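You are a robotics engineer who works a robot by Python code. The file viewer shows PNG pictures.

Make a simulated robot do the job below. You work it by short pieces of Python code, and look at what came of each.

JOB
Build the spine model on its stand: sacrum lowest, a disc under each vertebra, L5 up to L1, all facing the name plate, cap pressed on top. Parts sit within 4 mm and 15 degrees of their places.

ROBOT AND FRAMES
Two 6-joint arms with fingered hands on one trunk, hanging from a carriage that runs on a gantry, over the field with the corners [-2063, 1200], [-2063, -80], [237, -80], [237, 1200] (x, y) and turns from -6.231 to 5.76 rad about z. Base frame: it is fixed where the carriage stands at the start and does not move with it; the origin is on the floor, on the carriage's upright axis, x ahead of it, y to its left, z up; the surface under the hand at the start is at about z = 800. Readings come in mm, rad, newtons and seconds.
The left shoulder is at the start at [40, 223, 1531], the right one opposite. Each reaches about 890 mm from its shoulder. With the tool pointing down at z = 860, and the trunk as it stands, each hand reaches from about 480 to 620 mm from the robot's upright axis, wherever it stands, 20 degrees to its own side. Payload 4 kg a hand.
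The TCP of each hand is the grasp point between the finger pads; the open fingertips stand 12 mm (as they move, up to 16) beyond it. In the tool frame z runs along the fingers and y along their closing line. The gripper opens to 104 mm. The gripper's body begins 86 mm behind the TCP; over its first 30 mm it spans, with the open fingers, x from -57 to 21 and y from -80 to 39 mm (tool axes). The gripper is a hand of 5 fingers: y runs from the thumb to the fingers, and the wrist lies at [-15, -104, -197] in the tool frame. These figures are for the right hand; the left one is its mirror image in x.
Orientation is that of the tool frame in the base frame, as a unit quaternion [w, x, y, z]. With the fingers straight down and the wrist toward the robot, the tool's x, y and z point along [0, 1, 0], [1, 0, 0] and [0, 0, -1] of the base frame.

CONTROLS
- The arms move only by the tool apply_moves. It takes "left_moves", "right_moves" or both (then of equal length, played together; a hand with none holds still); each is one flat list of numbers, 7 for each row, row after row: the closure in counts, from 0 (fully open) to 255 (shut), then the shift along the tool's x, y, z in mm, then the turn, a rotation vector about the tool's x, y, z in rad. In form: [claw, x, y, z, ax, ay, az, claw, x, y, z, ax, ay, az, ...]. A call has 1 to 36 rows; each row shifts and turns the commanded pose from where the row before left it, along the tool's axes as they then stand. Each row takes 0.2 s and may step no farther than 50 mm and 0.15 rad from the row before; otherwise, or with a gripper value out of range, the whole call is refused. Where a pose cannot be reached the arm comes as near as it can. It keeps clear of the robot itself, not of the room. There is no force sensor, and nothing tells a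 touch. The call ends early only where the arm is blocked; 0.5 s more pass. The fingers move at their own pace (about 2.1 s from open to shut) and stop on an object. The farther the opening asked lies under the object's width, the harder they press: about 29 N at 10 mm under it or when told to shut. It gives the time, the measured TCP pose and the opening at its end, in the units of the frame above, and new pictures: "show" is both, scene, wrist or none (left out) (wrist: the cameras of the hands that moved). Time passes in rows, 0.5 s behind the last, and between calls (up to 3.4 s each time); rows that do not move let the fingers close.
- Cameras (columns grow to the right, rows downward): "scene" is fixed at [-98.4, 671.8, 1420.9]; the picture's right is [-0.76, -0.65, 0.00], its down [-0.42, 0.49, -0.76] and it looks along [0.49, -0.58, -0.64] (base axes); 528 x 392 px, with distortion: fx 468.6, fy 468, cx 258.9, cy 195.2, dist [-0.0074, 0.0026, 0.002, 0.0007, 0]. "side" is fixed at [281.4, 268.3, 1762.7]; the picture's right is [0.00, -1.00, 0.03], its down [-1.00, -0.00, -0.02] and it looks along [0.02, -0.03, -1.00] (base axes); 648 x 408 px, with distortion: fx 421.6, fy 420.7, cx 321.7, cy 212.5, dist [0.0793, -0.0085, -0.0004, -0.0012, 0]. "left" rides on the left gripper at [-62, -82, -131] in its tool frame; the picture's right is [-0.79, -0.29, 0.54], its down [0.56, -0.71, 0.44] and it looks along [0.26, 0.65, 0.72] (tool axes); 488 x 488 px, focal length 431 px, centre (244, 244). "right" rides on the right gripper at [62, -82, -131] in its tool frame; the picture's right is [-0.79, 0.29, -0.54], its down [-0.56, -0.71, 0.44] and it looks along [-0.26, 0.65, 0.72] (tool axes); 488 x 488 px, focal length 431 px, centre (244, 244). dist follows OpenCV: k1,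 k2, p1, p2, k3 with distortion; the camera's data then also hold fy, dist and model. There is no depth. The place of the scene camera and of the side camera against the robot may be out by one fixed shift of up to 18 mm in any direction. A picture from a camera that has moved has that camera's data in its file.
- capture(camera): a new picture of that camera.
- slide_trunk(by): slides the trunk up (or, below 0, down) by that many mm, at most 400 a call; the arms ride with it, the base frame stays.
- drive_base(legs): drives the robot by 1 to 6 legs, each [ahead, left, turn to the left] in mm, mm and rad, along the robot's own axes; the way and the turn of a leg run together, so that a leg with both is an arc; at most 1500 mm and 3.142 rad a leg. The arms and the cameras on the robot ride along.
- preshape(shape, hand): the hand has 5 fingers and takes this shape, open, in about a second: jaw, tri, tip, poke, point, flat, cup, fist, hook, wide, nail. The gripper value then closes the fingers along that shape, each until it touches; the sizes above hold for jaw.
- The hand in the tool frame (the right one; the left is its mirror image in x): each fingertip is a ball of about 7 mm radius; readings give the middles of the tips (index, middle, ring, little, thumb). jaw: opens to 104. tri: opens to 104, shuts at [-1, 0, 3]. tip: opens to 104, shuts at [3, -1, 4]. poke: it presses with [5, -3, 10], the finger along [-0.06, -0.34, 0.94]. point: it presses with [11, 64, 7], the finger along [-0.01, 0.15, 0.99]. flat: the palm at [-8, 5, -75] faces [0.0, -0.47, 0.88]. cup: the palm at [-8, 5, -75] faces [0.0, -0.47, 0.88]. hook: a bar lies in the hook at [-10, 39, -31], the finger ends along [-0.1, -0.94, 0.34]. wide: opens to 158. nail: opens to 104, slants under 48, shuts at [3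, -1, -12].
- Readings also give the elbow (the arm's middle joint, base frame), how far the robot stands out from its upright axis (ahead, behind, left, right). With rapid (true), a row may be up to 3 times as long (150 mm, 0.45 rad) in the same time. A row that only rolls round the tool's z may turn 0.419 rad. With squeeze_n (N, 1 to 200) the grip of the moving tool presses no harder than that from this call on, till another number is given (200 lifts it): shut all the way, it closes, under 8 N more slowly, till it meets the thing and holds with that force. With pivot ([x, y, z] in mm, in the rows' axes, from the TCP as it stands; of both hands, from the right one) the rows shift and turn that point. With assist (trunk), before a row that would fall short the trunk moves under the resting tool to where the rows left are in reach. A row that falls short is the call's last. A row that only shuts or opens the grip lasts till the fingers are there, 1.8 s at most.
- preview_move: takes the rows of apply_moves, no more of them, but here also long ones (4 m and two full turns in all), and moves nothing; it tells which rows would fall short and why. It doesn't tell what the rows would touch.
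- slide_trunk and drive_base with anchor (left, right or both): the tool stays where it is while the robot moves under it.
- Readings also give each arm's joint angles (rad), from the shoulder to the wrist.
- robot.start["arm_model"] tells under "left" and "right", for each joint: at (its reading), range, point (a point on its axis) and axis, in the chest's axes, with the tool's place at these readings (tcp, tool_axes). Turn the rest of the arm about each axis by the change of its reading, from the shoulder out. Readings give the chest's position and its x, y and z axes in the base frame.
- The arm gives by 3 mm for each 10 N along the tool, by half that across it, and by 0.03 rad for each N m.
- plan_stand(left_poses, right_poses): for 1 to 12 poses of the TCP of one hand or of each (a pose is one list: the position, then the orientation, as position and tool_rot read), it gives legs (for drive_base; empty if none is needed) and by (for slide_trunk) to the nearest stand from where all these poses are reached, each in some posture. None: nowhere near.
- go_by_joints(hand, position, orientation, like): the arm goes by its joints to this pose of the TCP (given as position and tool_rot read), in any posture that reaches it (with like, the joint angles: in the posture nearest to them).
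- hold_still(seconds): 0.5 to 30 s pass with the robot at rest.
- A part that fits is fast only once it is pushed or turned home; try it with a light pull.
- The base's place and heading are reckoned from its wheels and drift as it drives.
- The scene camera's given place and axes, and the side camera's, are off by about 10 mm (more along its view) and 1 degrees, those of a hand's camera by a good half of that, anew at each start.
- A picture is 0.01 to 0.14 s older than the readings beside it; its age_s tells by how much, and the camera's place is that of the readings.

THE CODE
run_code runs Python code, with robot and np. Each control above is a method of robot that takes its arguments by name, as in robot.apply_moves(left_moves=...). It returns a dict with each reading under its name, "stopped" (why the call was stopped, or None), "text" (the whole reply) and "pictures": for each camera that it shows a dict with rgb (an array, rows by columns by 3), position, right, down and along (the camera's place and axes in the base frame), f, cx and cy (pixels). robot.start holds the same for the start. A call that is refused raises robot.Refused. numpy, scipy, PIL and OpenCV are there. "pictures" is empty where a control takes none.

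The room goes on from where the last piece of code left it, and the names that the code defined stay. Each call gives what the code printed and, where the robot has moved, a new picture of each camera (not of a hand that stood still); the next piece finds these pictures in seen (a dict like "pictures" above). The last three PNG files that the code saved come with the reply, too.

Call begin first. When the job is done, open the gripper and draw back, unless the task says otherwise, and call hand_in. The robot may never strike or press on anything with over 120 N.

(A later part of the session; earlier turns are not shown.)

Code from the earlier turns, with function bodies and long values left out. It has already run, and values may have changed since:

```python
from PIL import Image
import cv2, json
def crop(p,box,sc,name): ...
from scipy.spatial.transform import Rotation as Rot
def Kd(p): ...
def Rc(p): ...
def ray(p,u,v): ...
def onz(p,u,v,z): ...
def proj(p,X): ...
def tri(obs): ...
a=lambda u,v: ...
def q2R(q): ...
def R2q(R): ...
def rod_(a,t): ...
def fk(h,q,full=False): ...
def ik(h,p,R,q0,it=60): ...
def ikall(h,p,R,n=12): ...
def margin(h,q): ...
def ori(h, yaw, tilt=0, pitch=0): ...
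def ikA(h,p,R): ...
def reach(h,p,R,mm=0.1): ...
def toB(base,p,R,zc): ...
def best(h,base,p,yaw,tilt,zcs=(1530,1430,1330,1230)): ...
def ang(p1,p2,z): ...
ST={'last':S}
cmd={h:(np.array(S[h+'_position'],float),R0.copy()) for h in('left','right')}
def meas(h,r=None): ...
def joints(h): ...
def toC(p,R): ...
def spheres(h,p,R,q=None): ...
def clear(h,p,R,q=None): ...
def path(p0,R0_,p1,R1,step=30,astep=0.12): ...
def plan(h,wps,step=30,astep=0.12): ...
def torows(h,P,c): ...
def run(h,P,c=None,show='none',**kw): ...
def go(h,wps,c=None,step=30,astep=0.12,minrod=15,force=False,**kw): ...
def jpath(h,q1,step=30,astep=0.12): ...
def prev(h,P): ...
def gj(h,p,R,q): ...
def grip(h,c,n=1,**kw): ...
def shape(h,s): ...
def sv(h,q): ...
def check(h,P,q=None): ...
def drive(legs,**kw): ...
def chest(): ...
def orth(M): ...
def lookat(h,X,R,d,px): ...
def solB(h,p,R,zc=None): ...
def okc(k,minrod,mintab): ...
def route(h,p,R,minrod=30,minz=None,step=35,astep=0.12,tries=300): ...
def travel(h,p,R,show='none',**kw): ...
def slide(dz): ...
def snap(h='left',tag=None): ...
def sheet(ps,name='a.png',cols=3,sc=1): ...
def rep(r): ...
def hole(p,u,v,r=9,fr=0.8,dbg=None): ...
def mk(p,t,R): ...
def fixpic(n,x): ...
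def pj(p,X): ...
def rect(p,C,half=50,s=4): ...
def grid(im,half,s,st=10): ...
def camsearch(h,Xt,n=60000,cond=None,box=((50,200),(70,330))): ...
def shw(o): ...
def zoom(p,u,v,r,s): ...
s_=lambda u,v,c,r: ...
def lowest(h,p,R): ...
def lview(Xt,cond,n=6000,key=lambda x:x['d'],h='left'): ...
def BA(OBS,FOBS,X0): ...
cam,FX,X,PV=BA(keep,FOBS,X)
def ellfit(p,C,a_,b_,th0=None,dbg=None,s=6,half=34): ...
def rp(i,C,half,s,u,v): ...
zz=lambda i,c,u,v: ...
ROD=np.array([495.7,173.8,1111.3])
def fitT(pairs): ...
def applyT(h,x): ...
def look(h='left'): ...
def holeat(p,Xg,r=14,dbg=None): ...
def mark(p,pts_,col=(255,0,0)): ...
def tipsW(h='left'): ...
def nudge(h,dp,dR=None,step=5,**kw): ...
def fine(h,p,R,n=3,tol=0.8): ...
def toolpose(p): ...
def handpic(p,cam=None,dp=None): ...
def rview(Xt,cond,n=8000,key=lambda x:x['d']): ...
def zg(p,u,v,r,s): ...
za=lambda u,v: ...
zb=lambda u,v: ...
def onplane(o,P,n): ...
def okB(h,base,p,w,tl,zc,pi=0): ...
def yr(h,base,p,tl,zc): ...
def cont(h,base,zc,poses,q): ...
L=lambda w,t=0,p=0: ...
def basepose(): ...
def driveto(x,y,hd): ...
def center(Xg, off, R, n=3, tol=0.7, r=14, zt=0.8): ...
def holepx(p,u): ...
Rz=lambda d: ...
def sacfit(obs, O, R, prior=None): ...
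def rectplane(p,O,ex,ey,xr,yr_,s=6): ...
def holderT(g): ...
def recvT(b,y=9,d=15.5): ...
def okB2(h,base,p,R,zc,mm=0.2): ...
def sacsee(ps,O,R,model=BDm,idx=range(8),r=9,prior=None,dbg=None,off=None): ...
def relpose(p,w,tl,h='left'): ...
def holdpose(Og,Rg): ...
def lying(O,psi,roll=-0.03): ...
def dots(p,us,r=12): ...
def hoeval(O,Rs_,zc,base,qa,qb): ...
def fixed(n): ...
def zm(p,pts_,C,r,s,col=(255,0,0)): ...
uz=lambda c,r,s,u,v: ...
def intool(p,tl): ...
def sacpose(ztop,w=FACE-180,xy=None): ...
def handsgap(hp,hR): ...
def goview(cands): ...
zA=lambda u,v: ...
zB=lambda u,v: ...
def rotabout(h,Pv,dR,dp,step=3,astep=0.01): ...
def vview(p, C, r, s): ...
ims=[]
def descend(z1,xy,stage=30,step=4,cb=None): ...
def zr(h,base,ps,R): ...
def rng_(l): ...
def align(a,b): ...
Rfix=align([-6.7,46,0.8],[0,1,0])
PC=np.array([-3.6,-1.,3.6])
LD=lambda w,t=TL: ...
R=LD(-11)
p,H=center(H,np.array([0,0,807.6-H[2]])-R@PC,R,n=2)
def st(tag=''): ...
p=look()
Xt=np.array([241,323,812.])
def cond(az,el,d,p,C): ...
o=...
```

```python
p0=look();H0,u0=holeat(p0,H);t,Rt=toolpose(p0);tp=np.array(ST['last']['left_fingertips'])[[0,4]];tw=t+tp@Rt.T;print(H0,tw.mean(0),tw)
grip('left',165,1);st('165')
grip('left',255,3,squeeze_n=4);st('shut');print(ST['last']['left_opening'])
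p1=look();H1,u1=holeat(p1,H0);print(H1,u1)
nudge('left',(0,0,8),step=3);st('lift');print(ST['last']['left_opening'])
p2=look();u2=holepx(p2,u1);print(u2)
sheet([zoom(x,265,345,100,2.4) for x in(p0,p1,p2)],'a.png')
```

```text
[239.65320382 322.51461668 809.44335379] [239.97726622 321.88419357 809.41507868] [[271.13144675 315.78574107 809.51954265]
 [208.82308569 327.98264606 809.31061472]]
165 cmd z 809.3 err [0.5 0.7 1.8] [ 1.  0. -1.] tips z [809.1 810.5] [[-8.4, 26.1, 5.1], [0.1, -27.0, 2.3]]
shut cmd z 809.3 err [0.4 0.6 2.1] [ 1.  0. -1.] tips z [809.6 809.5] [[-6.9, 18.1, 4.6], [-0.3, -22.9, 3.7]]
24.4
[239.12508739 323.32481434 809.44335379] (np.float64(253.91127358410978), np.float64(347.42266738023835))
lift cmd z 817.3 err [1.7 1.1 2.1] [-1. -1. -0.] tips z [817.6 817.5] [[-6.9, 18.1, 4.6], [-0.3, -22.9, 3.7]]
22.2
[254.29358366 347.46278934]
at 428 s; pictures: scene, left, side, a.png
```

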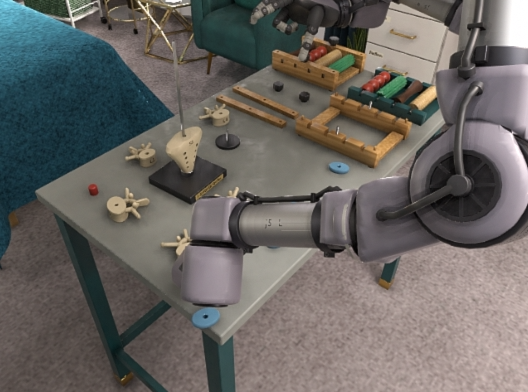

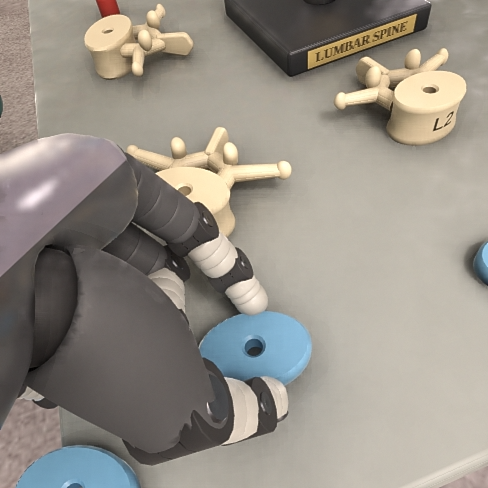

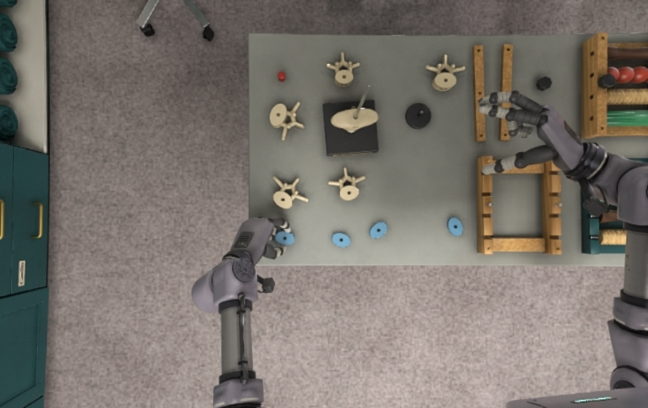

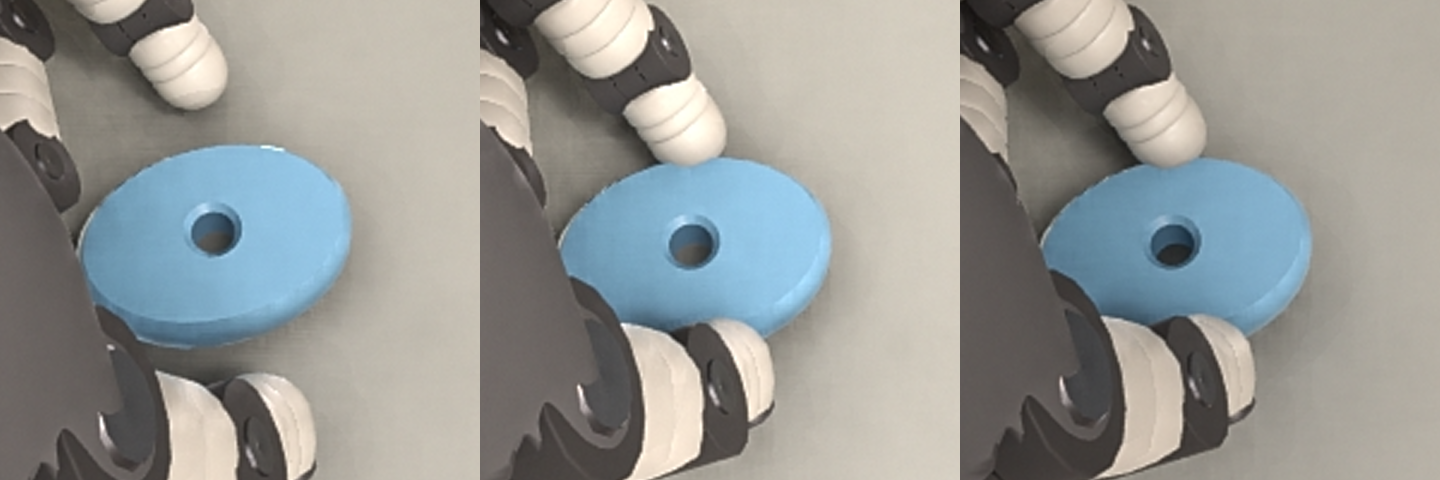

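```python
def hold(s):
    r=robot.hold_still(seconds=s);ST['last']=r;return r
hold(3);p3=look();u3=holepx(p3,u2);st();print(u3,ST['last']['left_opening'])
nudge('left',(0,0,12),step=4);p4=look();u4=holepx(p4,u2);st();print(u4,ST['last']['left_opening'])
sheet([zoom(x,265,345,100,3) for x in(p3,p4)],'a.png')
```

```text
cmd z 817.3 err [1.7 0.8 2. ] [-1. -1. -0.] tips z [817.5 817.4] [[-6.9, 18.1, 4.6], [-0.3, -22.9, 3.7]]
[254.44730386 347.27404867] 21.8
 cmd z 829.3 err [1.5 0.4 3.2] [-1. -1. -0.] tips z [830.7 830.6] [[-6.9, 18.1, 4.6], [-0.3, -22.9, 3.7]]
[254.47262561 347.25914659] 21.8
at 432 s; pictures: scene, left, side, a.png
```

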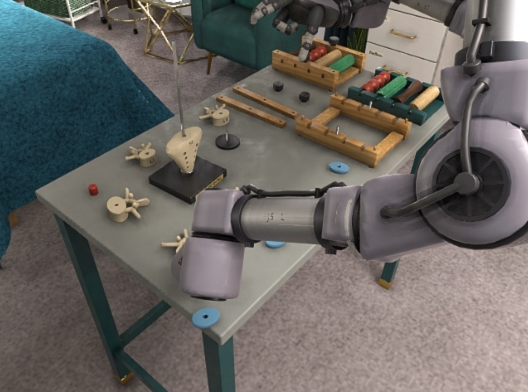

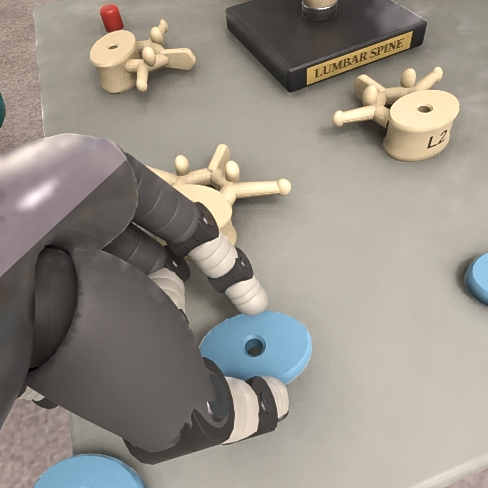

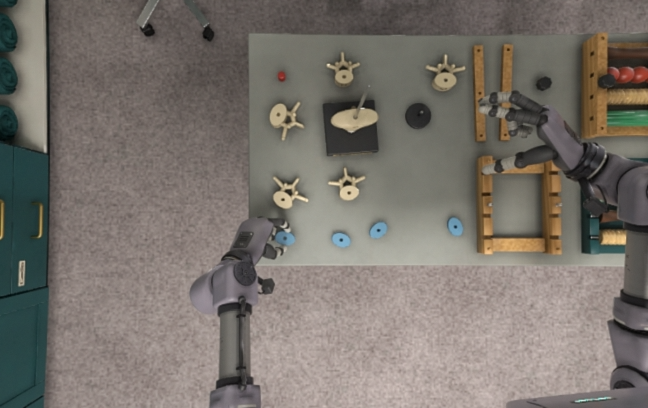

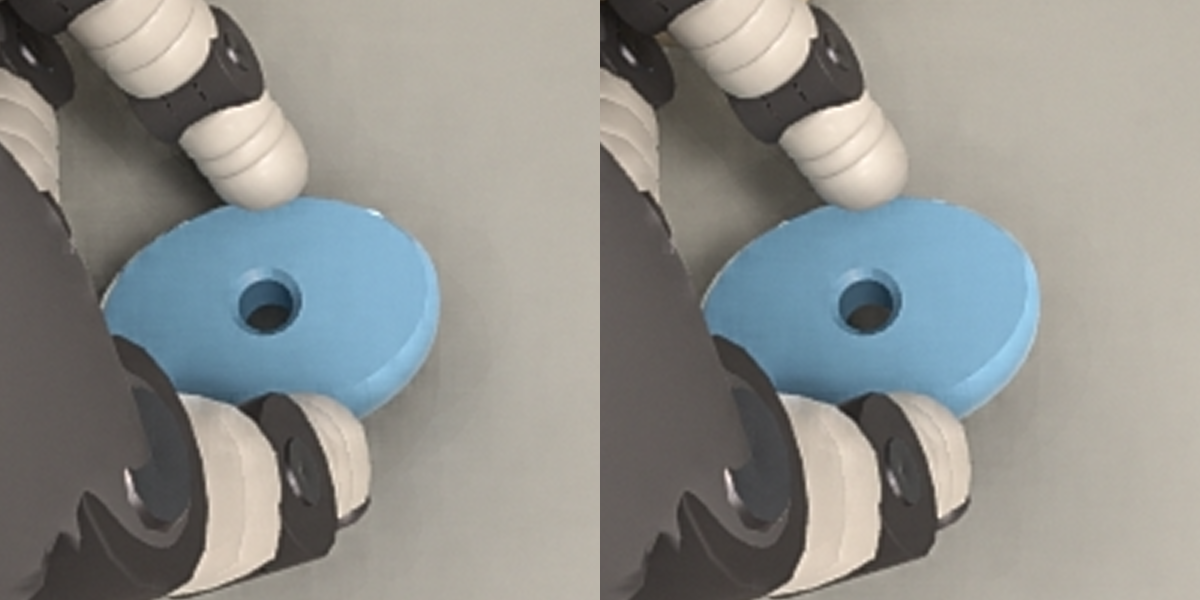

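```python
t1,R1=toolpose(p1);Hin=R1.T@(H1-t1);e=ellfit(p1,H1,21.5,16,79);print(Hin,e)
Din=R1.T@Rz(79-90)   # disc frame (x = minor axis) in tool frame
Rr=Rz(5.1)@Din.T
Tr=np.r_[ROD[:2],1111.3+10+22]-Rr@Hin
P=plan('left',[(cmd['left'][0]+[30,0,90],None),((390,250,1120),Rr),(Tr+[-30,20,15],Rr),(Tr,Rr)],18,0.06);k=check('left',P);print(k,prev('left',P),len(P))
def gap2(hl,Rl,ql=None):
    A=spheres('left',hl,Rl,ql)+[(hl+Rl@[0,y,z],16) for y in(-45,0,45) for z in(0,-40)]
    t,R_=meas('right');B=spheres('right',t,R_,joints('right'))+[(t+R_@[x,y,z],16) for x in(0,-40) for y in(-60,0,60) for z in(0,-40)]
    return min(np.linalg.norm(a[0]-b[0])-a[1]-b[1] for a in A for b in B)
print(min(gap2(*w) for w in P))
```

```text
[-2.03560089 -2.80452433  3.24842807] [239.4842169  322.83752102  74.68693208  44.15255489  30.93999374]
{'err': 0.0001, 'margin': 0.09, 'rod': 97, 'fing': 34, 'tab': 81, 'dq': 0.12, 'sv': 0.17, 'q': array([ 0.18, -0.04,  2.19,  0.28, -1.68,  0.4 ])} every row is in reach 29
151.46473124592185
at 432 s; pictures: scene, side
```

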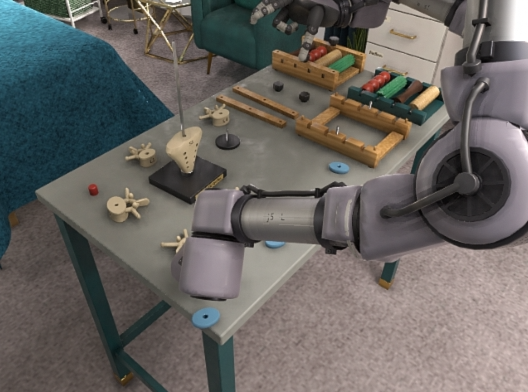

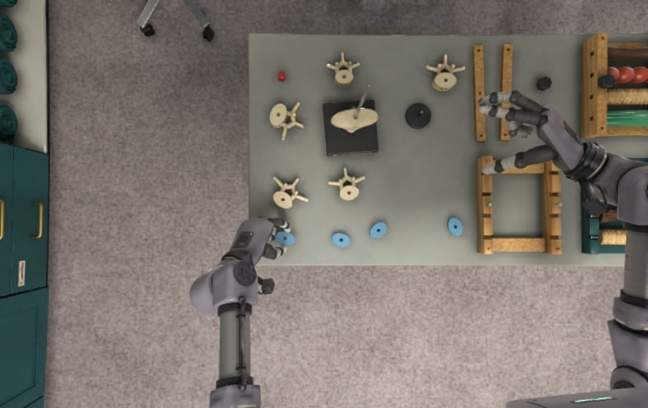

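```python
P=plan('left',[(cmd['left'][0]+[30,0,70],None),((410,260,1080),Rr),(Tr+[-10,35,-5],Rr)],18,0.06);k=check('left',P);print(k,prev('left',P),len(P))
P2=P+path(P[-1][0],Rr,Tr,Rr,20)+path(Tr,Rr,Tr-[0,0,220],Rr,20);print(check('left',P2))
assert k['err']<0.002 and 'every' in prev('left',P)
ST['verb']=True
run('left',P[:8]);p=look();print(holepx(p,u4),ST['last']['left_opening'])
run('left',P[8:]);pl=look();print(holepx(pl,u4),ST['last']['left_opening'])
pr=look('right')
def heldH(p): 
    t,R_=toolpose(p);return t+R_@Hin
im,ex=vview(pr,heldH(pl),50,7)
sheet([mark(pl,[ROD]),im],'a.png',2)
```

```text
{'err': 0.0, 'margin': 0.24, 'rod': 110, 'fing': 49, 'tab': 80, 'dq': 0.1, 'sv': 0.227, 'q': array([ 0.13,  0.15,  2.2 ,  0.44, -1.61,  0.5 ])} every row is in reach 26
{'err': 0.0, 'margin': 0.24, 'rod': 28, 'fing': 4, 'tab': 80, 'dq': 0.1, 'sv': 0.227, 'q': array([-0.  , -0.02,  1.66,  0.36, -1.01,  0.19])}
left at [302.7 310.  939.8] err [ 1.3 -2.1  1.8] [5. 4. 0.] open 21.8 t 433.8
[254.2053963  347.35139966] 21.8
left at [ 489.2  207.6 1141. ] err [ 1.4 -5.1  0.9] [1. 3. 0.] open 0.0 t 437.8
[245.06259186 348.36828876] 0.0
at 438 s; pictures: scene, left, side, a.png
```

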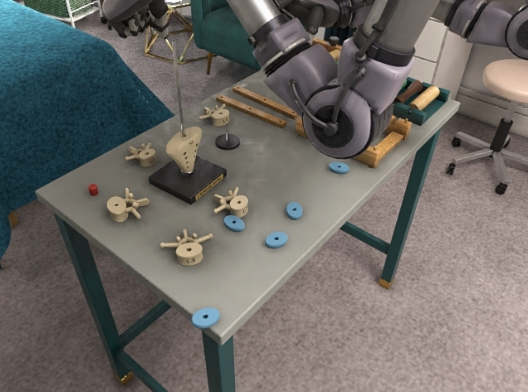

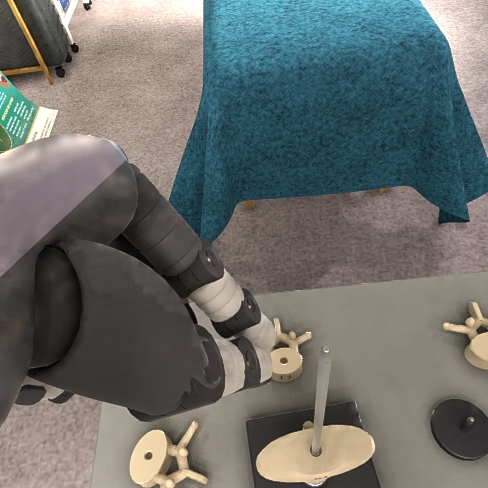

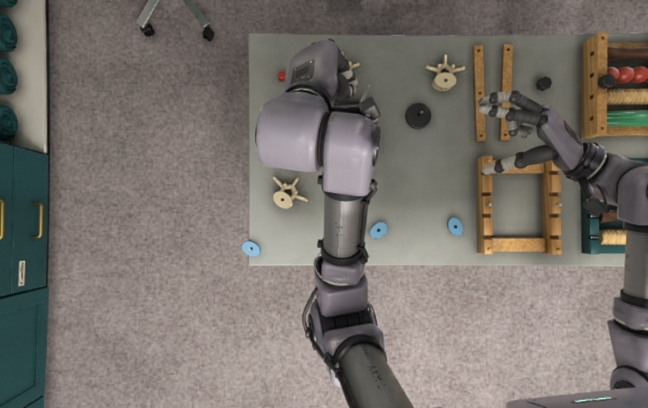

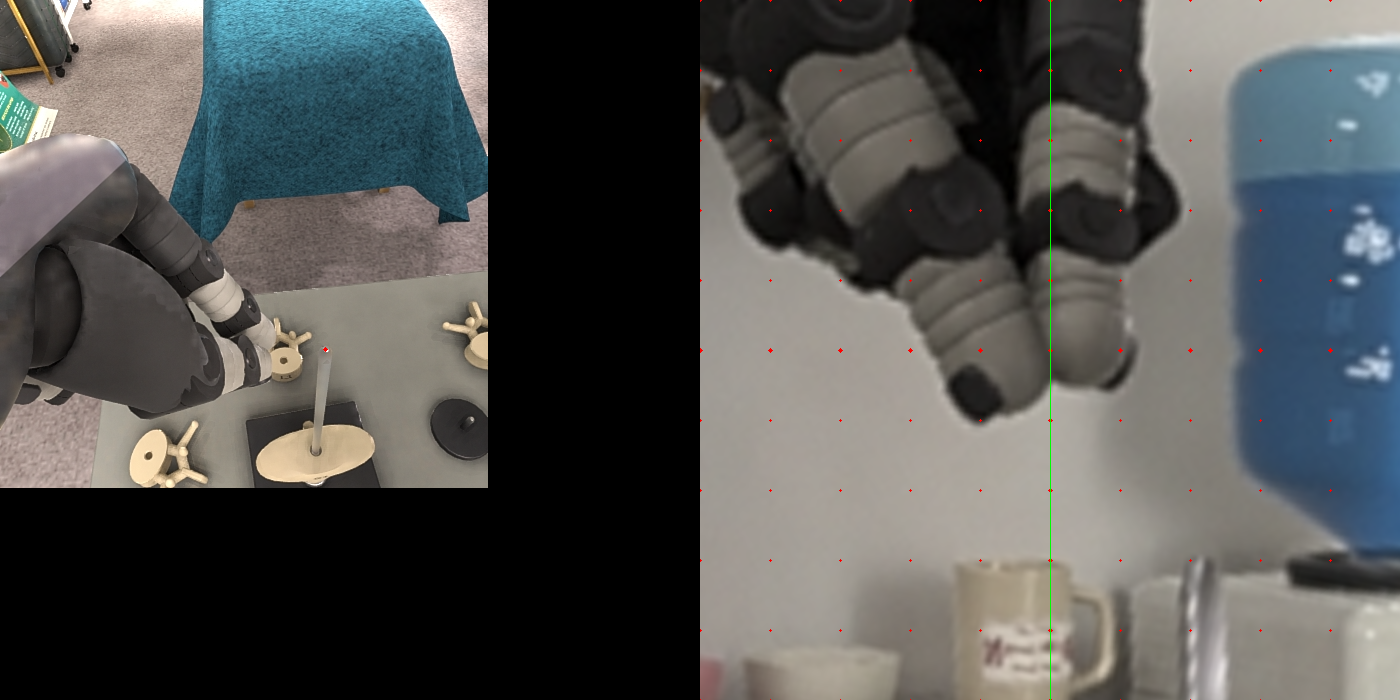

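```python
print(pr['position'])
sc=fixed('scene');Image.fromarray(zoom(sc,230,215,70,7)).save('b.png')
Cc=pr['position'];azv=np.radians(62);Tt=np.r_[Cc[:2]+190*np.array([np.cos(azv),np.sin(azv)]),Cc[2]]
print(Tt,pj(pr,Tt))
R=L(-28,28)
P=plan('left',[(cmd['left'][0]+[-20,0,30],None),(Tt,R)],20,0.08);print(check('left',P),prev('left',P),min(gap2(*w) for w in P))
```

```text
[ 318.0735998  -140.94049123 1135.6158696 ]
[ 407.27319673   26.81955141 1135.6158696 ] [114.71534749 189.15250996]
{'err': 0.16, 'margin': 0.0, 'rod': 80, 'fing': 51, 'tab': 274, 'dq': 0.1, 'sv': 0.231, 'q': array([ 0.09, -0.4 ,  2.26,  0.25, -2.01, -0.33])} left hand would fall short: row 9, 10, 11, 12 (row 9: the arm would meet the robot's body; short by 20.0 mm and 0.07 rad; another posture of the arm reaches the last pose; with assist the robot looks for a place from which the rows are in reach) 4.748852441235535
at 441 s; pictures: scene, side, b.png
```

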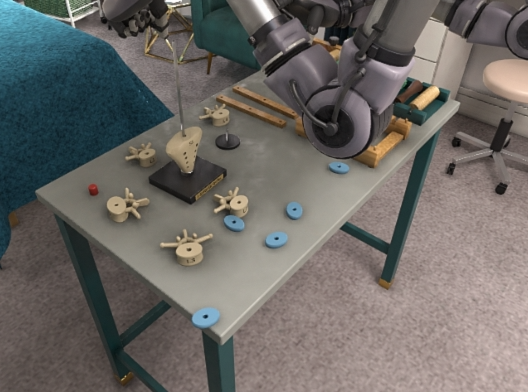

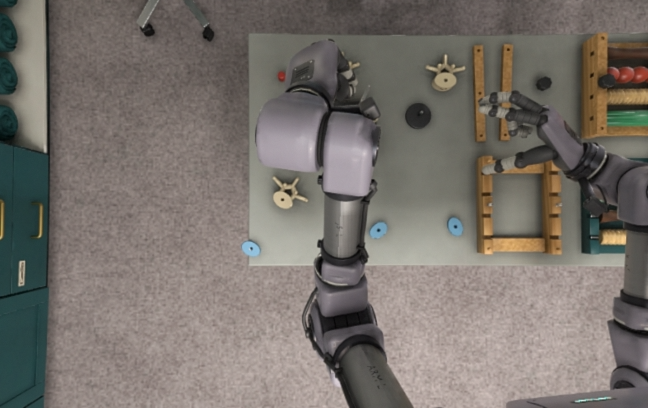

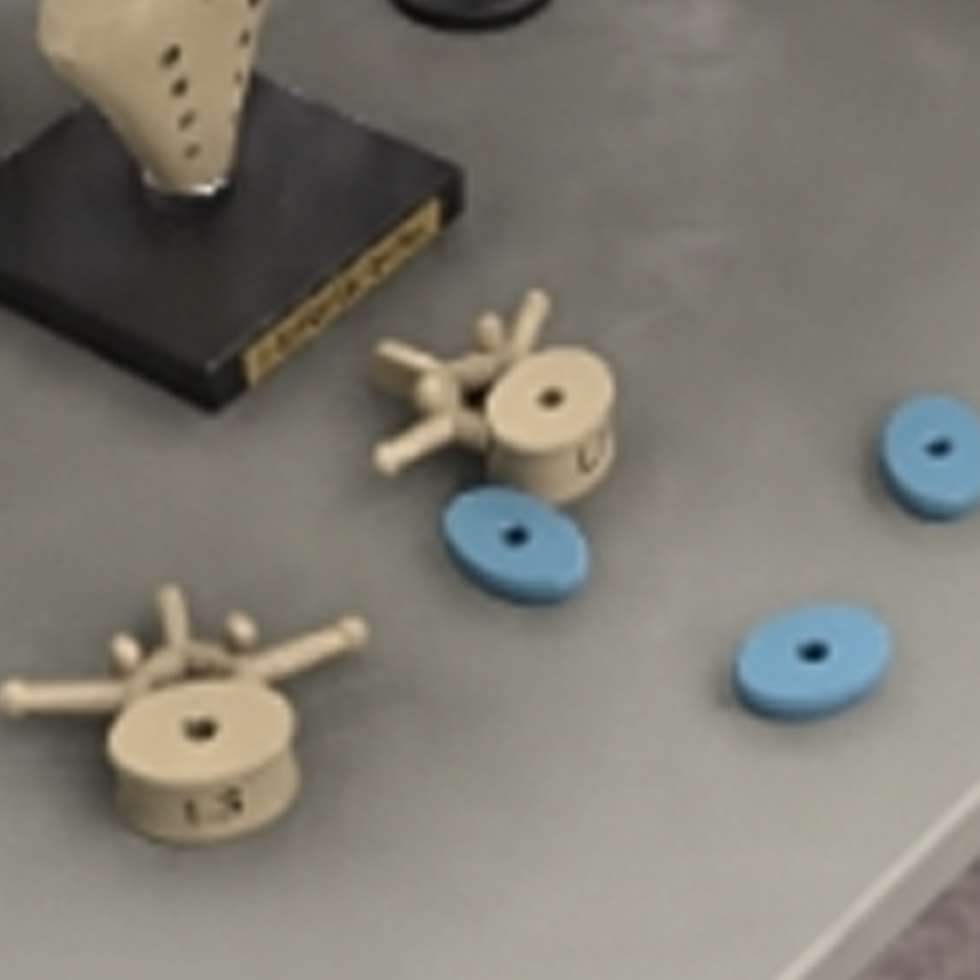

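```python
R=L(-5,28);Tt=np.array([450,200,1160.])
P=plan('left',[(Tt,R)],20,0.08);print(check('left',P),prev('left',P));run('left',P)
def cond(az,el,d,p,C): return -3<el<5 and d<290 and 74<az<96
o=camsearch('right',Tt,60000,cond)
o=[x for x in o if clear('right',x['p'],x['R'],x['q'])[0]>50 and handsgap(x['p'],x['R'])>35]
o.sort(key=lambda x:x['d']+abs(x['az']-85)*3);print(len(o));shw(o[:8])
```

```text
{'err': 0.0, 'margin': 0.21, 'rod': 113, 'fing': 52, 'tab': 281, 'dq': 0.11, 'sv': 0.244, 'q': array([ 0.08,  0.37,  2.3 ,  0.81, -1.58,  0.41])} every row is in reach
left at [ 449.6  200.  1161.4] err [-0.4  0.   1.4] [ 4. -1. -3.] open 0.0 t 444.4
1
{'d': 289, 'az': 91, 'el': 3, 'w': 86, 'tl': 42, 'pi': -36, 'px': array([170., 122.]), 'p': array([ 471.,   49., 1092.]), 'q': array([ 0.28, -0.22,  1.59,  1.14, -1.65, -0.54])}
at 444 s; pictures: scene, left, side
```

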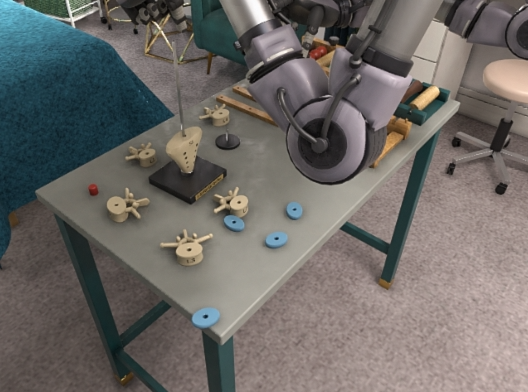

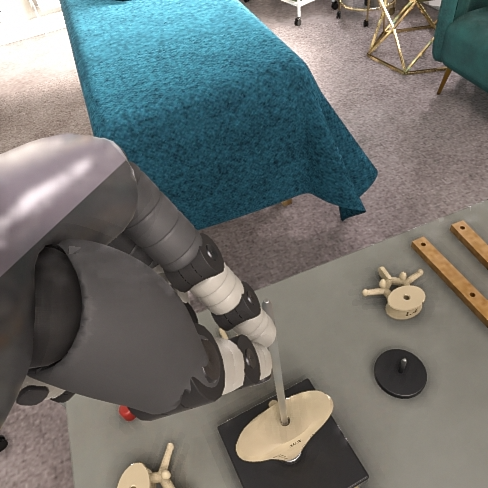

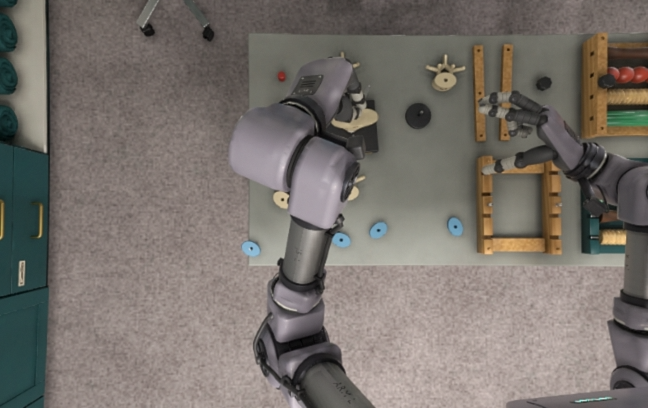

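```python
R=L(-20,28)
P=plan('left',[(Tt,R)],20,0.08);print(check('left',P),prev('left',P));run('left',P)
p0,Rv=cmd['right'];P=plan('right',[(p0+[36,95,24],Rv)],20);k=check('right',P);print(k,prev('right',P),min(handsgap(*w) for w in P))
assert k['err']<0.002 and 'every' in prev('right',P)
run('right',P)
ST['verb']=False
def sidev(tag):
    pr=look('right');t,R_=meas('left');im,ex=vview(pr,t,40,8);tw=tipsW()[[0,4]];C=pr['position']
    n=np.cross(ex,[0,0,1.])
    for w in tw:
        d=w-C;x=C+d*((t-C)@n)/(d@n);cv2.circle(im,(int(((x-t)@ex+40)*8),int((40-(x-t)[2])*8)),56,(255,255,0),1)
    print(tag,ST['last']['left_opening'],np.array(ST['last']['left_fingertips'])[[0,4]].tolist(),(tw-t).round(1).tolist());return im
ims=[]
grip('left',135,1,squeeze_n=200);grip('left',135,2);ims.append(sidev('tip135'));grip('left',175,3);ims.append(sidev('tip175'))
shape('left','nail');grip('left',135,3);ims.append(sidev('nail135'));grip('left',175,3);ims.append(sidev('nail175'))
sheet(ims,'a.png',2)
```

```text
{'err': 0.0, 'margin': 0.23, 'rod': 116, 'fing': 51, 'tab': 300, 'dq': 0.08, 'sv': 0.252, 'q': array([ 0.16,  0.44,  2.2 ,  1.06, -1.62,  0.22])} every row is in reach
left at [ 449.2  200.2 1162.4] err [-0.8  0.2  2.4] [ 6. -0.  5.] open 0.0 t 445.7
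{'err': 0.1025, 'margin': 0.0, 'rod': 164, 'fing': 93, 'tab': 246, 'dq': 0.06, 'sv': 0.321, 'q': array([-0.19, -0.4 ,  1.98,  0.98, -1.13, -0.55])} right hand would fall short: row 2, 3, 4, 5, 6 (row 2: the arm would meet the robot's body; short by 12.0 mm and 0.0 rad; the last pose is in reach with the trunk moved by -450.0 mm; with assist the robot looks for a place from which the rows are in reach) 48.12235651360908
Traceback (most recent call last):
  File "code116", line 4, in <module>
    assert k['err']<0.002 and 'every' in prev('right',P)
           ^^^^^^^^^^^^^^^^^^^^^^^^^^^^^^^^^^^^^^^^^^^^^
AssertionError
at 446 s; pictures: scene, left, side
```

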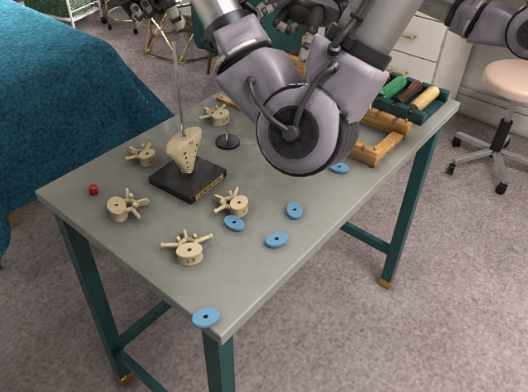

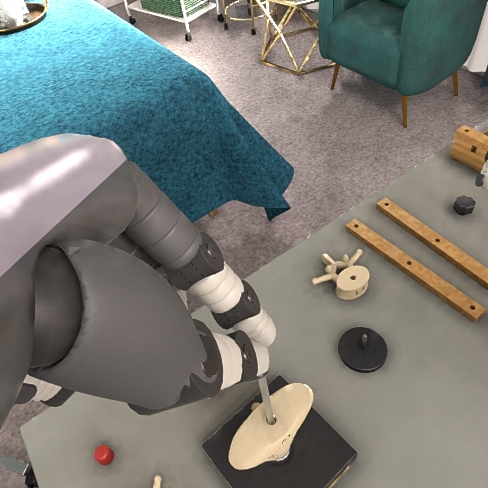

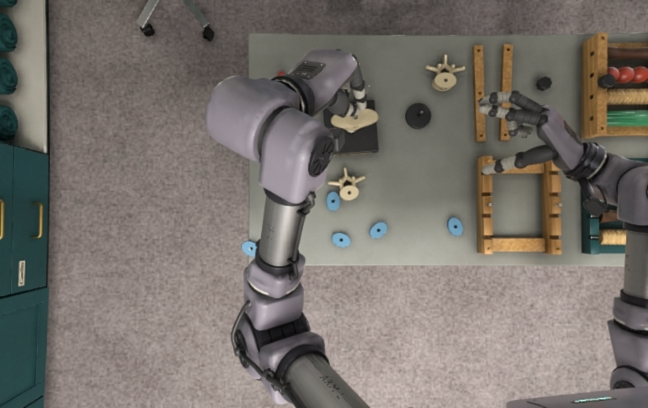

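```python
Tt=np.array([420,110,1142.])
P=plan('left',[(Tt,R)],20,0.08);k=check('left',P);pv=prev('left',P);print(k,pv,min(gap2(*w) for w in P))
assert k['err']<0.002 and 'every' in pv
run('left',P)
ST['verb']=False
def sidev(tag):
    pr=look('right');t,R_=meas('left');im,ex=vview(pr,t,40,8);tw=tipsW()[[0,4]];C=pr['position']
    n=np.cross(ex,[0,0,1.])
    for w in tw:
        d=w-C;x=C+d*((t-C)@n)/(d@n);cv2.circle(im,(int(((x-t)@ex+40)*8),int((40-(x-t)[2])*8)),56,(255,255,0),1)
    print(tag,ST['last']['left_opening'],np.array(ST['last']['left_fingertips'])[[0,4]].tolist(),(tw-t).round(1).tolist());return im
ims=[]
grip('left',135,1,squeeze_n=200);grip('left',135,2);ims.append(sidev('tip135'));grip('left',175,3);ims.append(sidev('tip175'))
shape('left','nail');grip('left',135,3);ims.append(sidev('nail135'));grip('left',175,3);ims.append(sidev('nail175'))
sheet(ims,'a.png',2)
```

```text
{'err': 0.0, 'margin': 0.13, 'rod': 75, 'fing': 47, 'tab': 273, 'dq': 0.11, 'sv': 0.235, 'q': array([ 0.09, -0.05,  2.32,  0.64, -1.87,  0.05])} every row is in reach 78.94069227524307
left at [ 418.9  107.8 1143.5] err [-1.1 -2.2  1.5] [ 5. -2. -2.] open 0.0 t 447.6
tip135 48.8 [[-8.4, 31.5, 3.7], [0.7, -33.0, 3.2]] [[26.4, -19.4, 0.6], [-31.3, 10.5, -3.2]]
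tip175 34.5 [[-7.7, 23.2, 4.5], [0.1, -24.0, 2.8]] [[18.7, -16.3, -0.4], [-23.0, 7.1, -2.5]]
nail135 49.5 [[-8.8, 31.2, -11.0], [0.3, -31.3, -11.8]] [[28.4, -13.3, 13.8], [-27.4, 16.2, 10.3]]
nail175 32.5 [[-7.3, 22.7, -11.5], [-1.4, -24.2, -13.1]] [[20.9, -8.9, 13.6], [-21.1, 12.9, 12.2]]
at 455 s; pictures: scene, left, side, a.png
```

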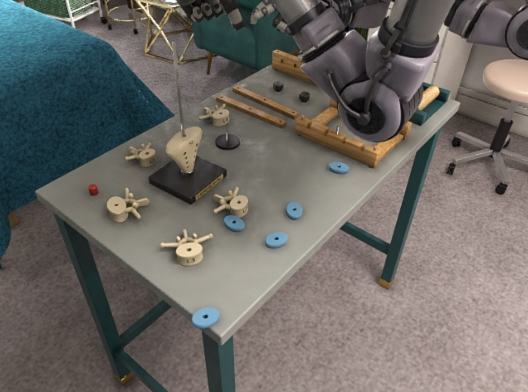

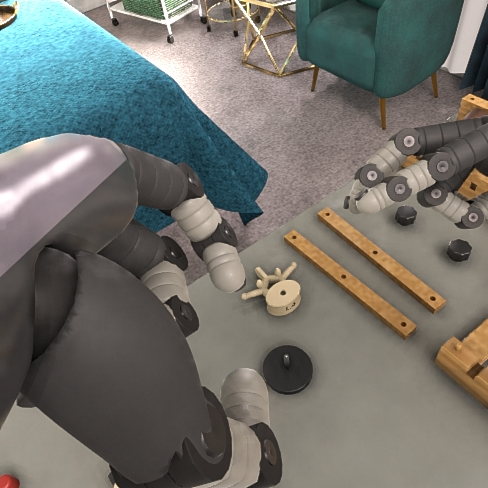

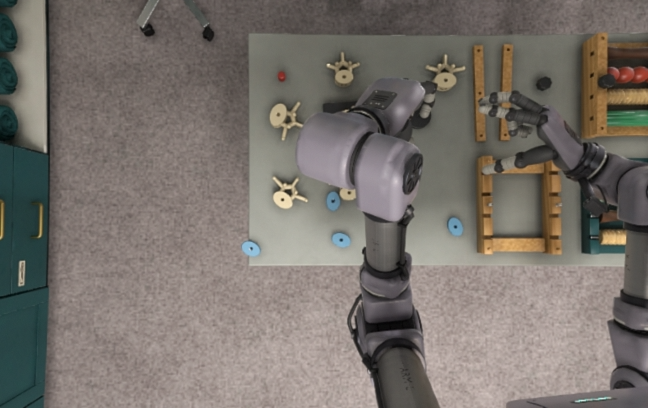

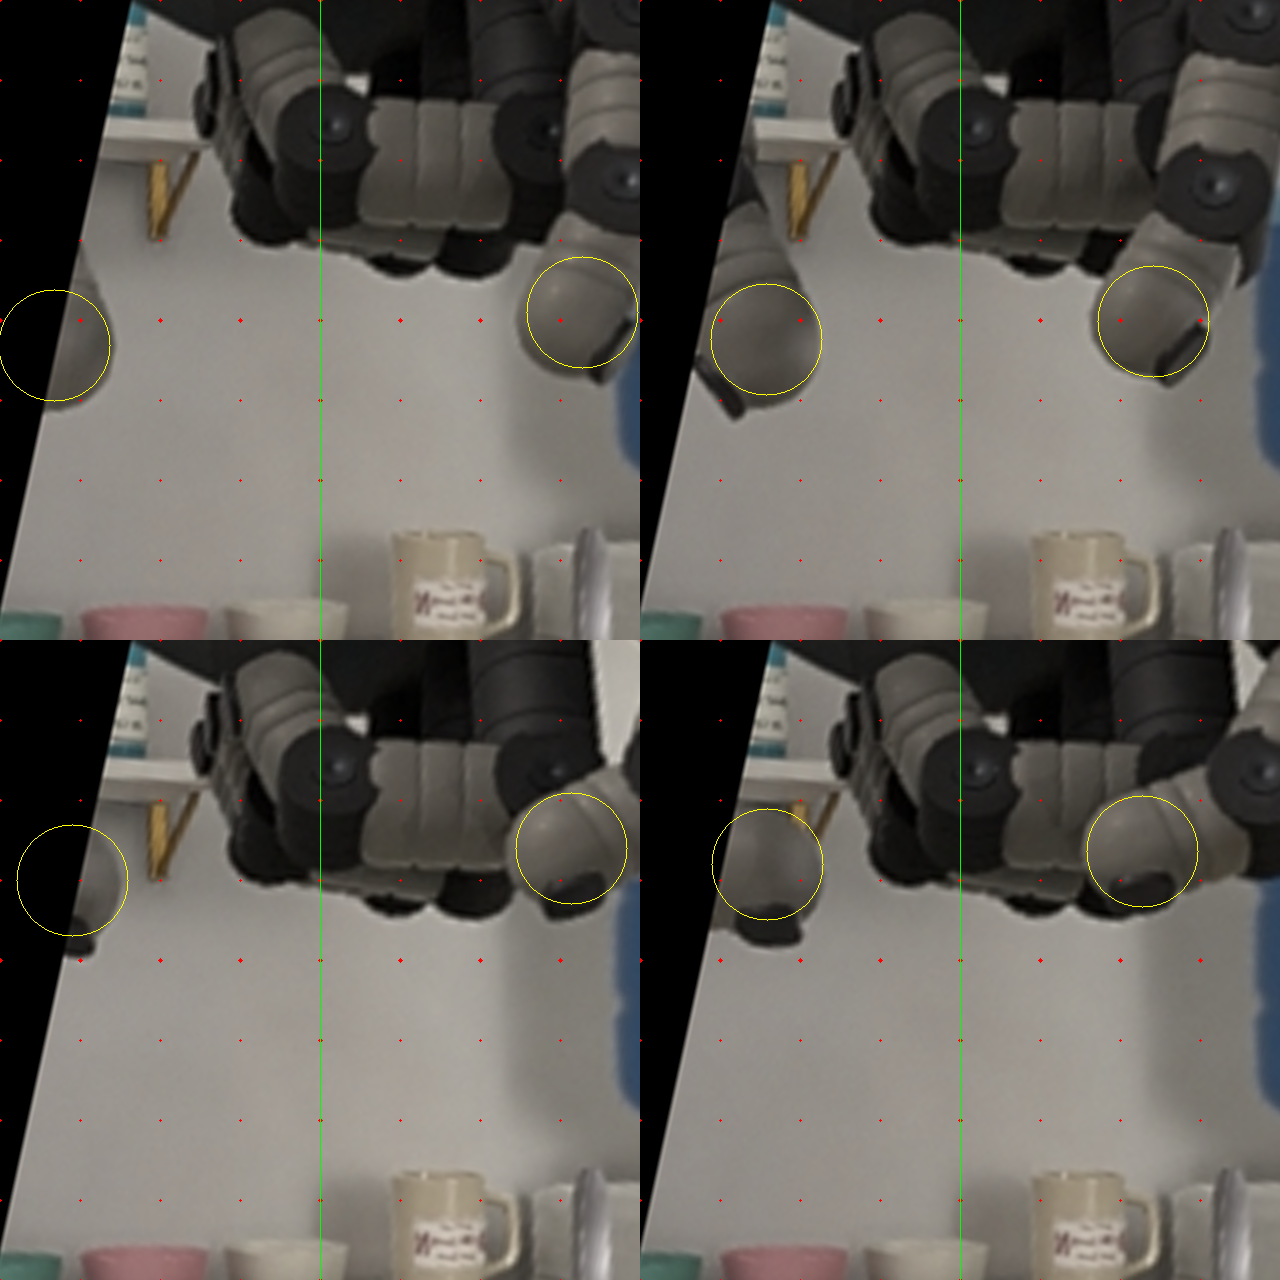

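```python
shape('left','tip');grip('left',120,1)
TL=26
def LDp(w,dh=0,t=None):
    # dh: thumb centre height minus index centre height (mm)
    ax=Rz(w)@np.array([0,1.,0]);return Rot.from_rotvec(ax*np.arctan2(dh,46)).as_matrix()@L(w,TL if t is None else t)@Rfix
R=LDp(0,4);print((np.array([[-7,22,4],[-0.3,-24,3.2]])@R.T).round(1))
b=basepose()
for y in (200,230,260,290,320):
    print(y,[ (w,rng_(zr('left',b,[np.array([199,y,808.]),np.array([199,y,850.])],LDp(w,-3)))) for w in(-10,0,10)])
for bb in [(-30,-60,7),(-60,-60,0),(-30,0,0),(-108,-60,-16),(-60,-60,-8)]:
    print(bb,[(y,rng_(zr('left',bb,[np.array([199,y,808.]),np.array([199,y,850.])],LDp(0,-3)))) for y in(110,150,200,250,300)])
```

```text
[[ 22.6  -5.   -3.6]
 [-23.7  -5.    0.5]]
200 [(-10, '1360-1600'), (0, '1390-1570'), (10, '1390-1510')]
230 [(-10, '1390-1600'), (0, '1390-1570'), (10, '1390-1510')]
260 [(-10, '1390-1570'), (0, '1390-1570'), (10, '1420-1480')]
290 [(-10, '1390-1570'), (0, '1420-1570'), (10, '1420-1480')]
320 [(-10, '1450-1570'), (0, '1420-1570'), (10, '1420-1420')]
(-30, -60, 7) [(110, '1540-1570'), (150, '1360-1570'), (200, '1360-1570'), (250, '1330-1570'), (300, '1330-1570')]
(-60, -60, 0) [(110, '1480-1570'), (150, '1360-1570'), (200, '1330-1540'), (250, '1330-1540'), (300, '1360-1540')]
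(-30, 0, 0) [(110, '-'), (150, '-'), (200, '1360-1540'), (250, '1360-1540'), (300, '1360-1540')]
(-108, -60, -16) [(110, '1360-1510'), (150, '1330-1510'), (200, '1390-1480'), (250, '-'), (300, '-')]
(-60, -60, -8) [(110, '1360-1540'), (150, '1360-1510'), (200, '1390-1510'), (250, '1420-1450'), (300, '-')]
at 458 s; pictures: scene, left, side
```

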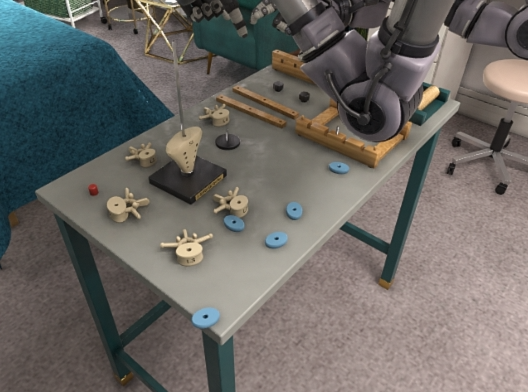

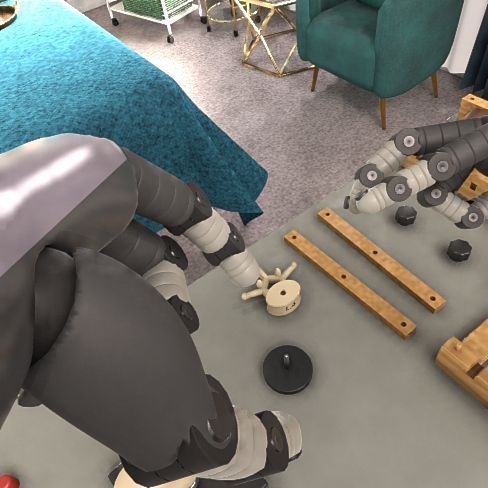

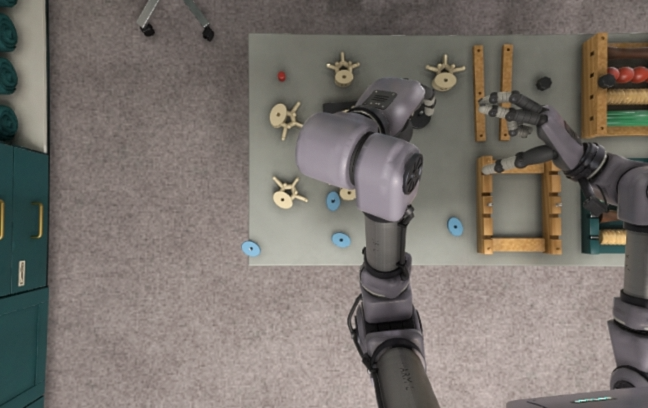

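```python
ST['verb']=True
k_='d3';R=LDp(-24,2);T=X[k_]+[0,0,25]-R@PC
P=plan('left',[((380,230,1100),LDp(-20,2)),(T+[30,20,110],R),(T,R)],25,0.1);k=check('left',P);pv=prev('left',P);print(k,pv);assert k['err']<0.002 and 'every' in pv
run('left',P)
p=look();H,u=holeat(p,X[k_]);dbg=[];e=ellfit(p,H,21.5,16,66,dbg=dbg);print(H,u,e)
im=rect(p,np.array([200,190,800.2]),50,6)
for x in range(150,251,10): cv2.line(im,(0,int((250-x)*6)),(30,int((250-x)*6)),(255,0,0),1);cv2.putText(im,str(x),(32,int((250-x)*6)+4),0,0.4,(255,0,0))
sheet([p['rgb'],dbg[0],im],'a.png',3)
```

```text
{'err': 0.0, 'margin': 0.17, 'rod': 73, 'fing': 42, 'tab': 75, 'dq': 0.13, 'sv': 0.216, 'q': array([-0.5 ,  0.29,  1.81,  0.92, -0.95, -0.46])} every row is in reach
left at [238.6 201.  838.8] err [-0.1  2.   2.8] [ 3. -2.  4.] open 55.4 t 461.9
[236.50261202 195.25919761 809.37829597] (np.float64(263.63450956243383), np.float64(362.85725757977553)) [236.83116896 194.84426335  67.00939564  44.38240232  30.79982719]
at 462 s; pictures: scene, left, side, a.png
```

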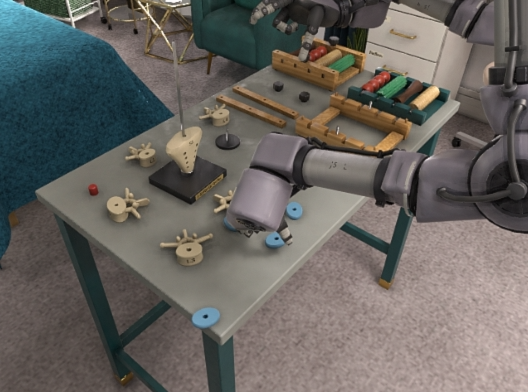

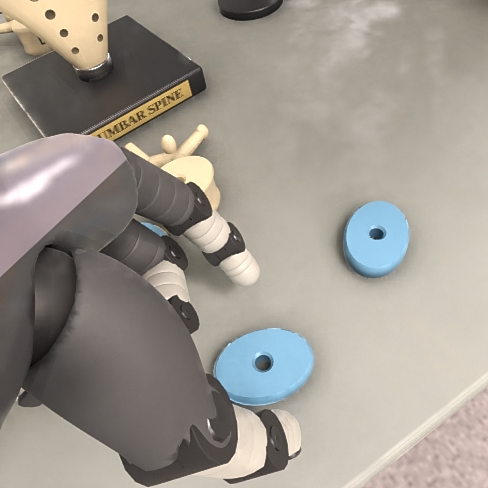

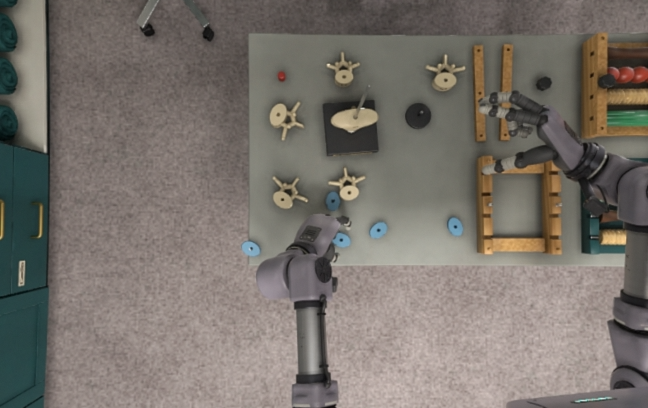

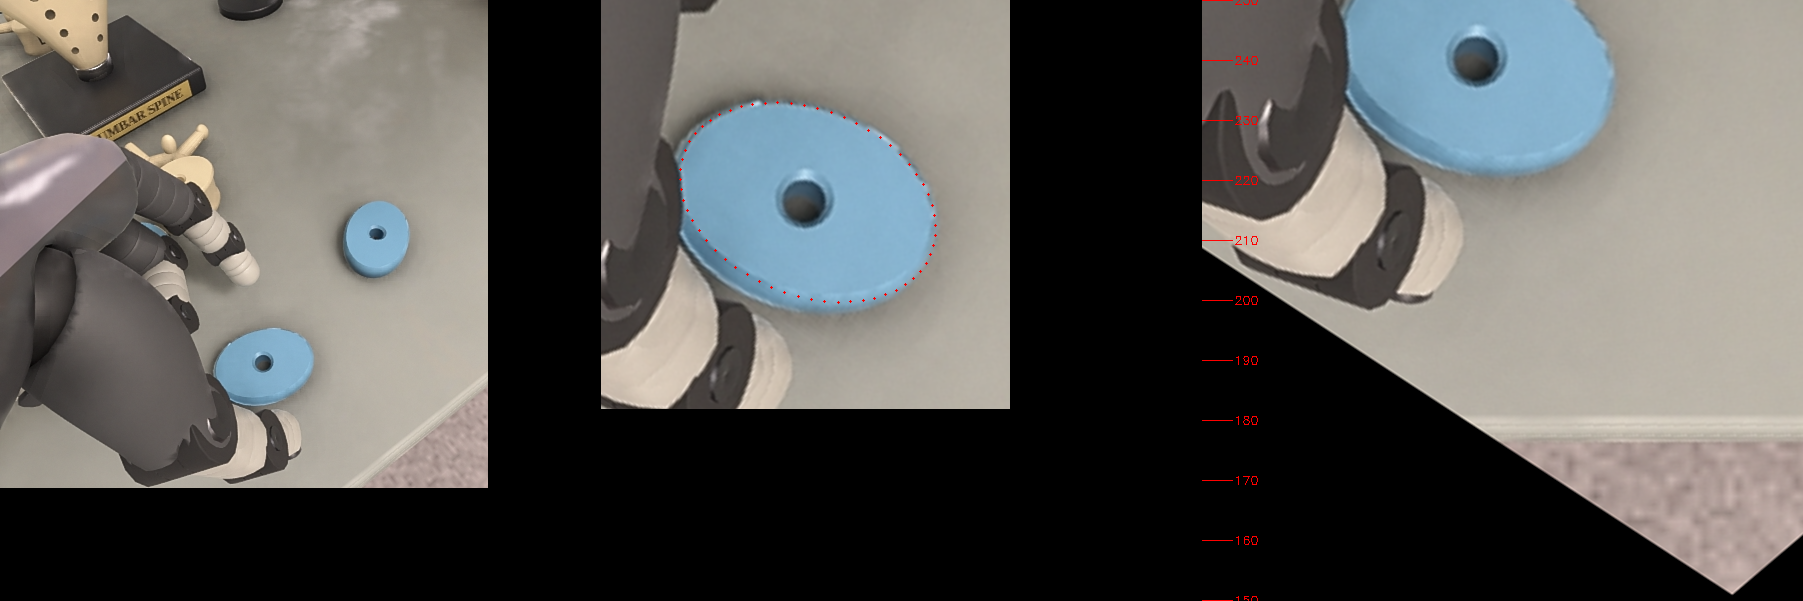

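```python
def pcen():
    p=look();t,Rt=toolpose(p);tp=np.array(ST['last']['left_fingertips'])[[0,4]];return p,t+tp@Rt.T
def lowerto(H,R,zc,off=(0,0),n=3):
    # bring the pinch centre over the hole at height zc
    v=ST['verb'];ST['verb']=False
    go('left',[(np.r_[H[:2]+off,zc+7]-R@PC,R)],step=10)
    p,H=center(H,np.r_[off,zc+3-H[2]]-R@PC,R,n=n,zt=1.0)
    t,_=toolpose(p);dz=(zc-(R@PC)[2])-(t[2]*0.5+meas('left')[0][2]*0.5)
    nudge('left',(0,0,dz),step=2);ST['verb']=v
    st('down');return H
R=LDp(-23,2);grip('left',140,1)
H=lowerto(H,R,809.4)
p0=look();H0,u0=holeat(p0,H)
grip('left',165,1);grip('left',255,3,squeeze_n=3);st('shut')
p1=look();H1,u1=holeat(p1,H0);print(H0,H1,u1)
nudge('left',(0,0,2.5),step=2);p2=look();u2=holepx(p2,u1);print(u2);st()
sheet([zoom(x,265,345,100,2.4) for x in(p0,p1,p2)],'a.png')
```

```text
left at [238.5 201.1 839. ] err [-0.2  2.1  3. ] [ 3. -2.  4.] open 46.2 t 462.6
  hole [237.1 194.7 809.4] e [-0.6 -0.8 -7.6] rot [-3.  2.  3.]
  hole [236.5 195.2 809.4] e [-0.   0.4  0.9] rot [-3.  3.  1.]
down cmd z 809.8 err [0.3 0.5 3.7] [ 3. -3. -4.] tips z [810.8 814.3] [[-8.1, 29.9, 3.9], [-0.6, -30.3, 2.4]]
left at [238.8 199.4 813.5] err [0.4 0.5 3.7] [ 3. -3. -4.] open 33.1 t 466.1
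left at [238.9 199.4 813.8] err [0.5 0.5 4. ] [ 3. -3. -4.] open 28.5 t 467.4
shut cmd z 809.8 err [0.5 0.5 4. ] [ 3. -3. -4.] tips z [811.5 813.5] [[-7.6, 19.4, 4.2], [-0.5, -22.0, 2.7]]
[236.20909353 194.54959507 809.37829597] [235.82492382 195.27372422 809.37829597] (np.float64(255.07408883102573), np.float64(345.465353937577))
left at [238.  199.3 814.2] err [-0.4  0.4  1.9] [ 3. -3. -4.] open 27.7 t 468.0
[254.96091733 345.79720561]
 cmd z 812.3 err [-0.4  0.4  1.9] [ 3. -3. -4.] tips z [811.2 813.3] [[-6.7, 18.6, 4.7], [1.2, -22.1, 2.6]]
at 468 s; pictures: scene, left, side, a.png
```

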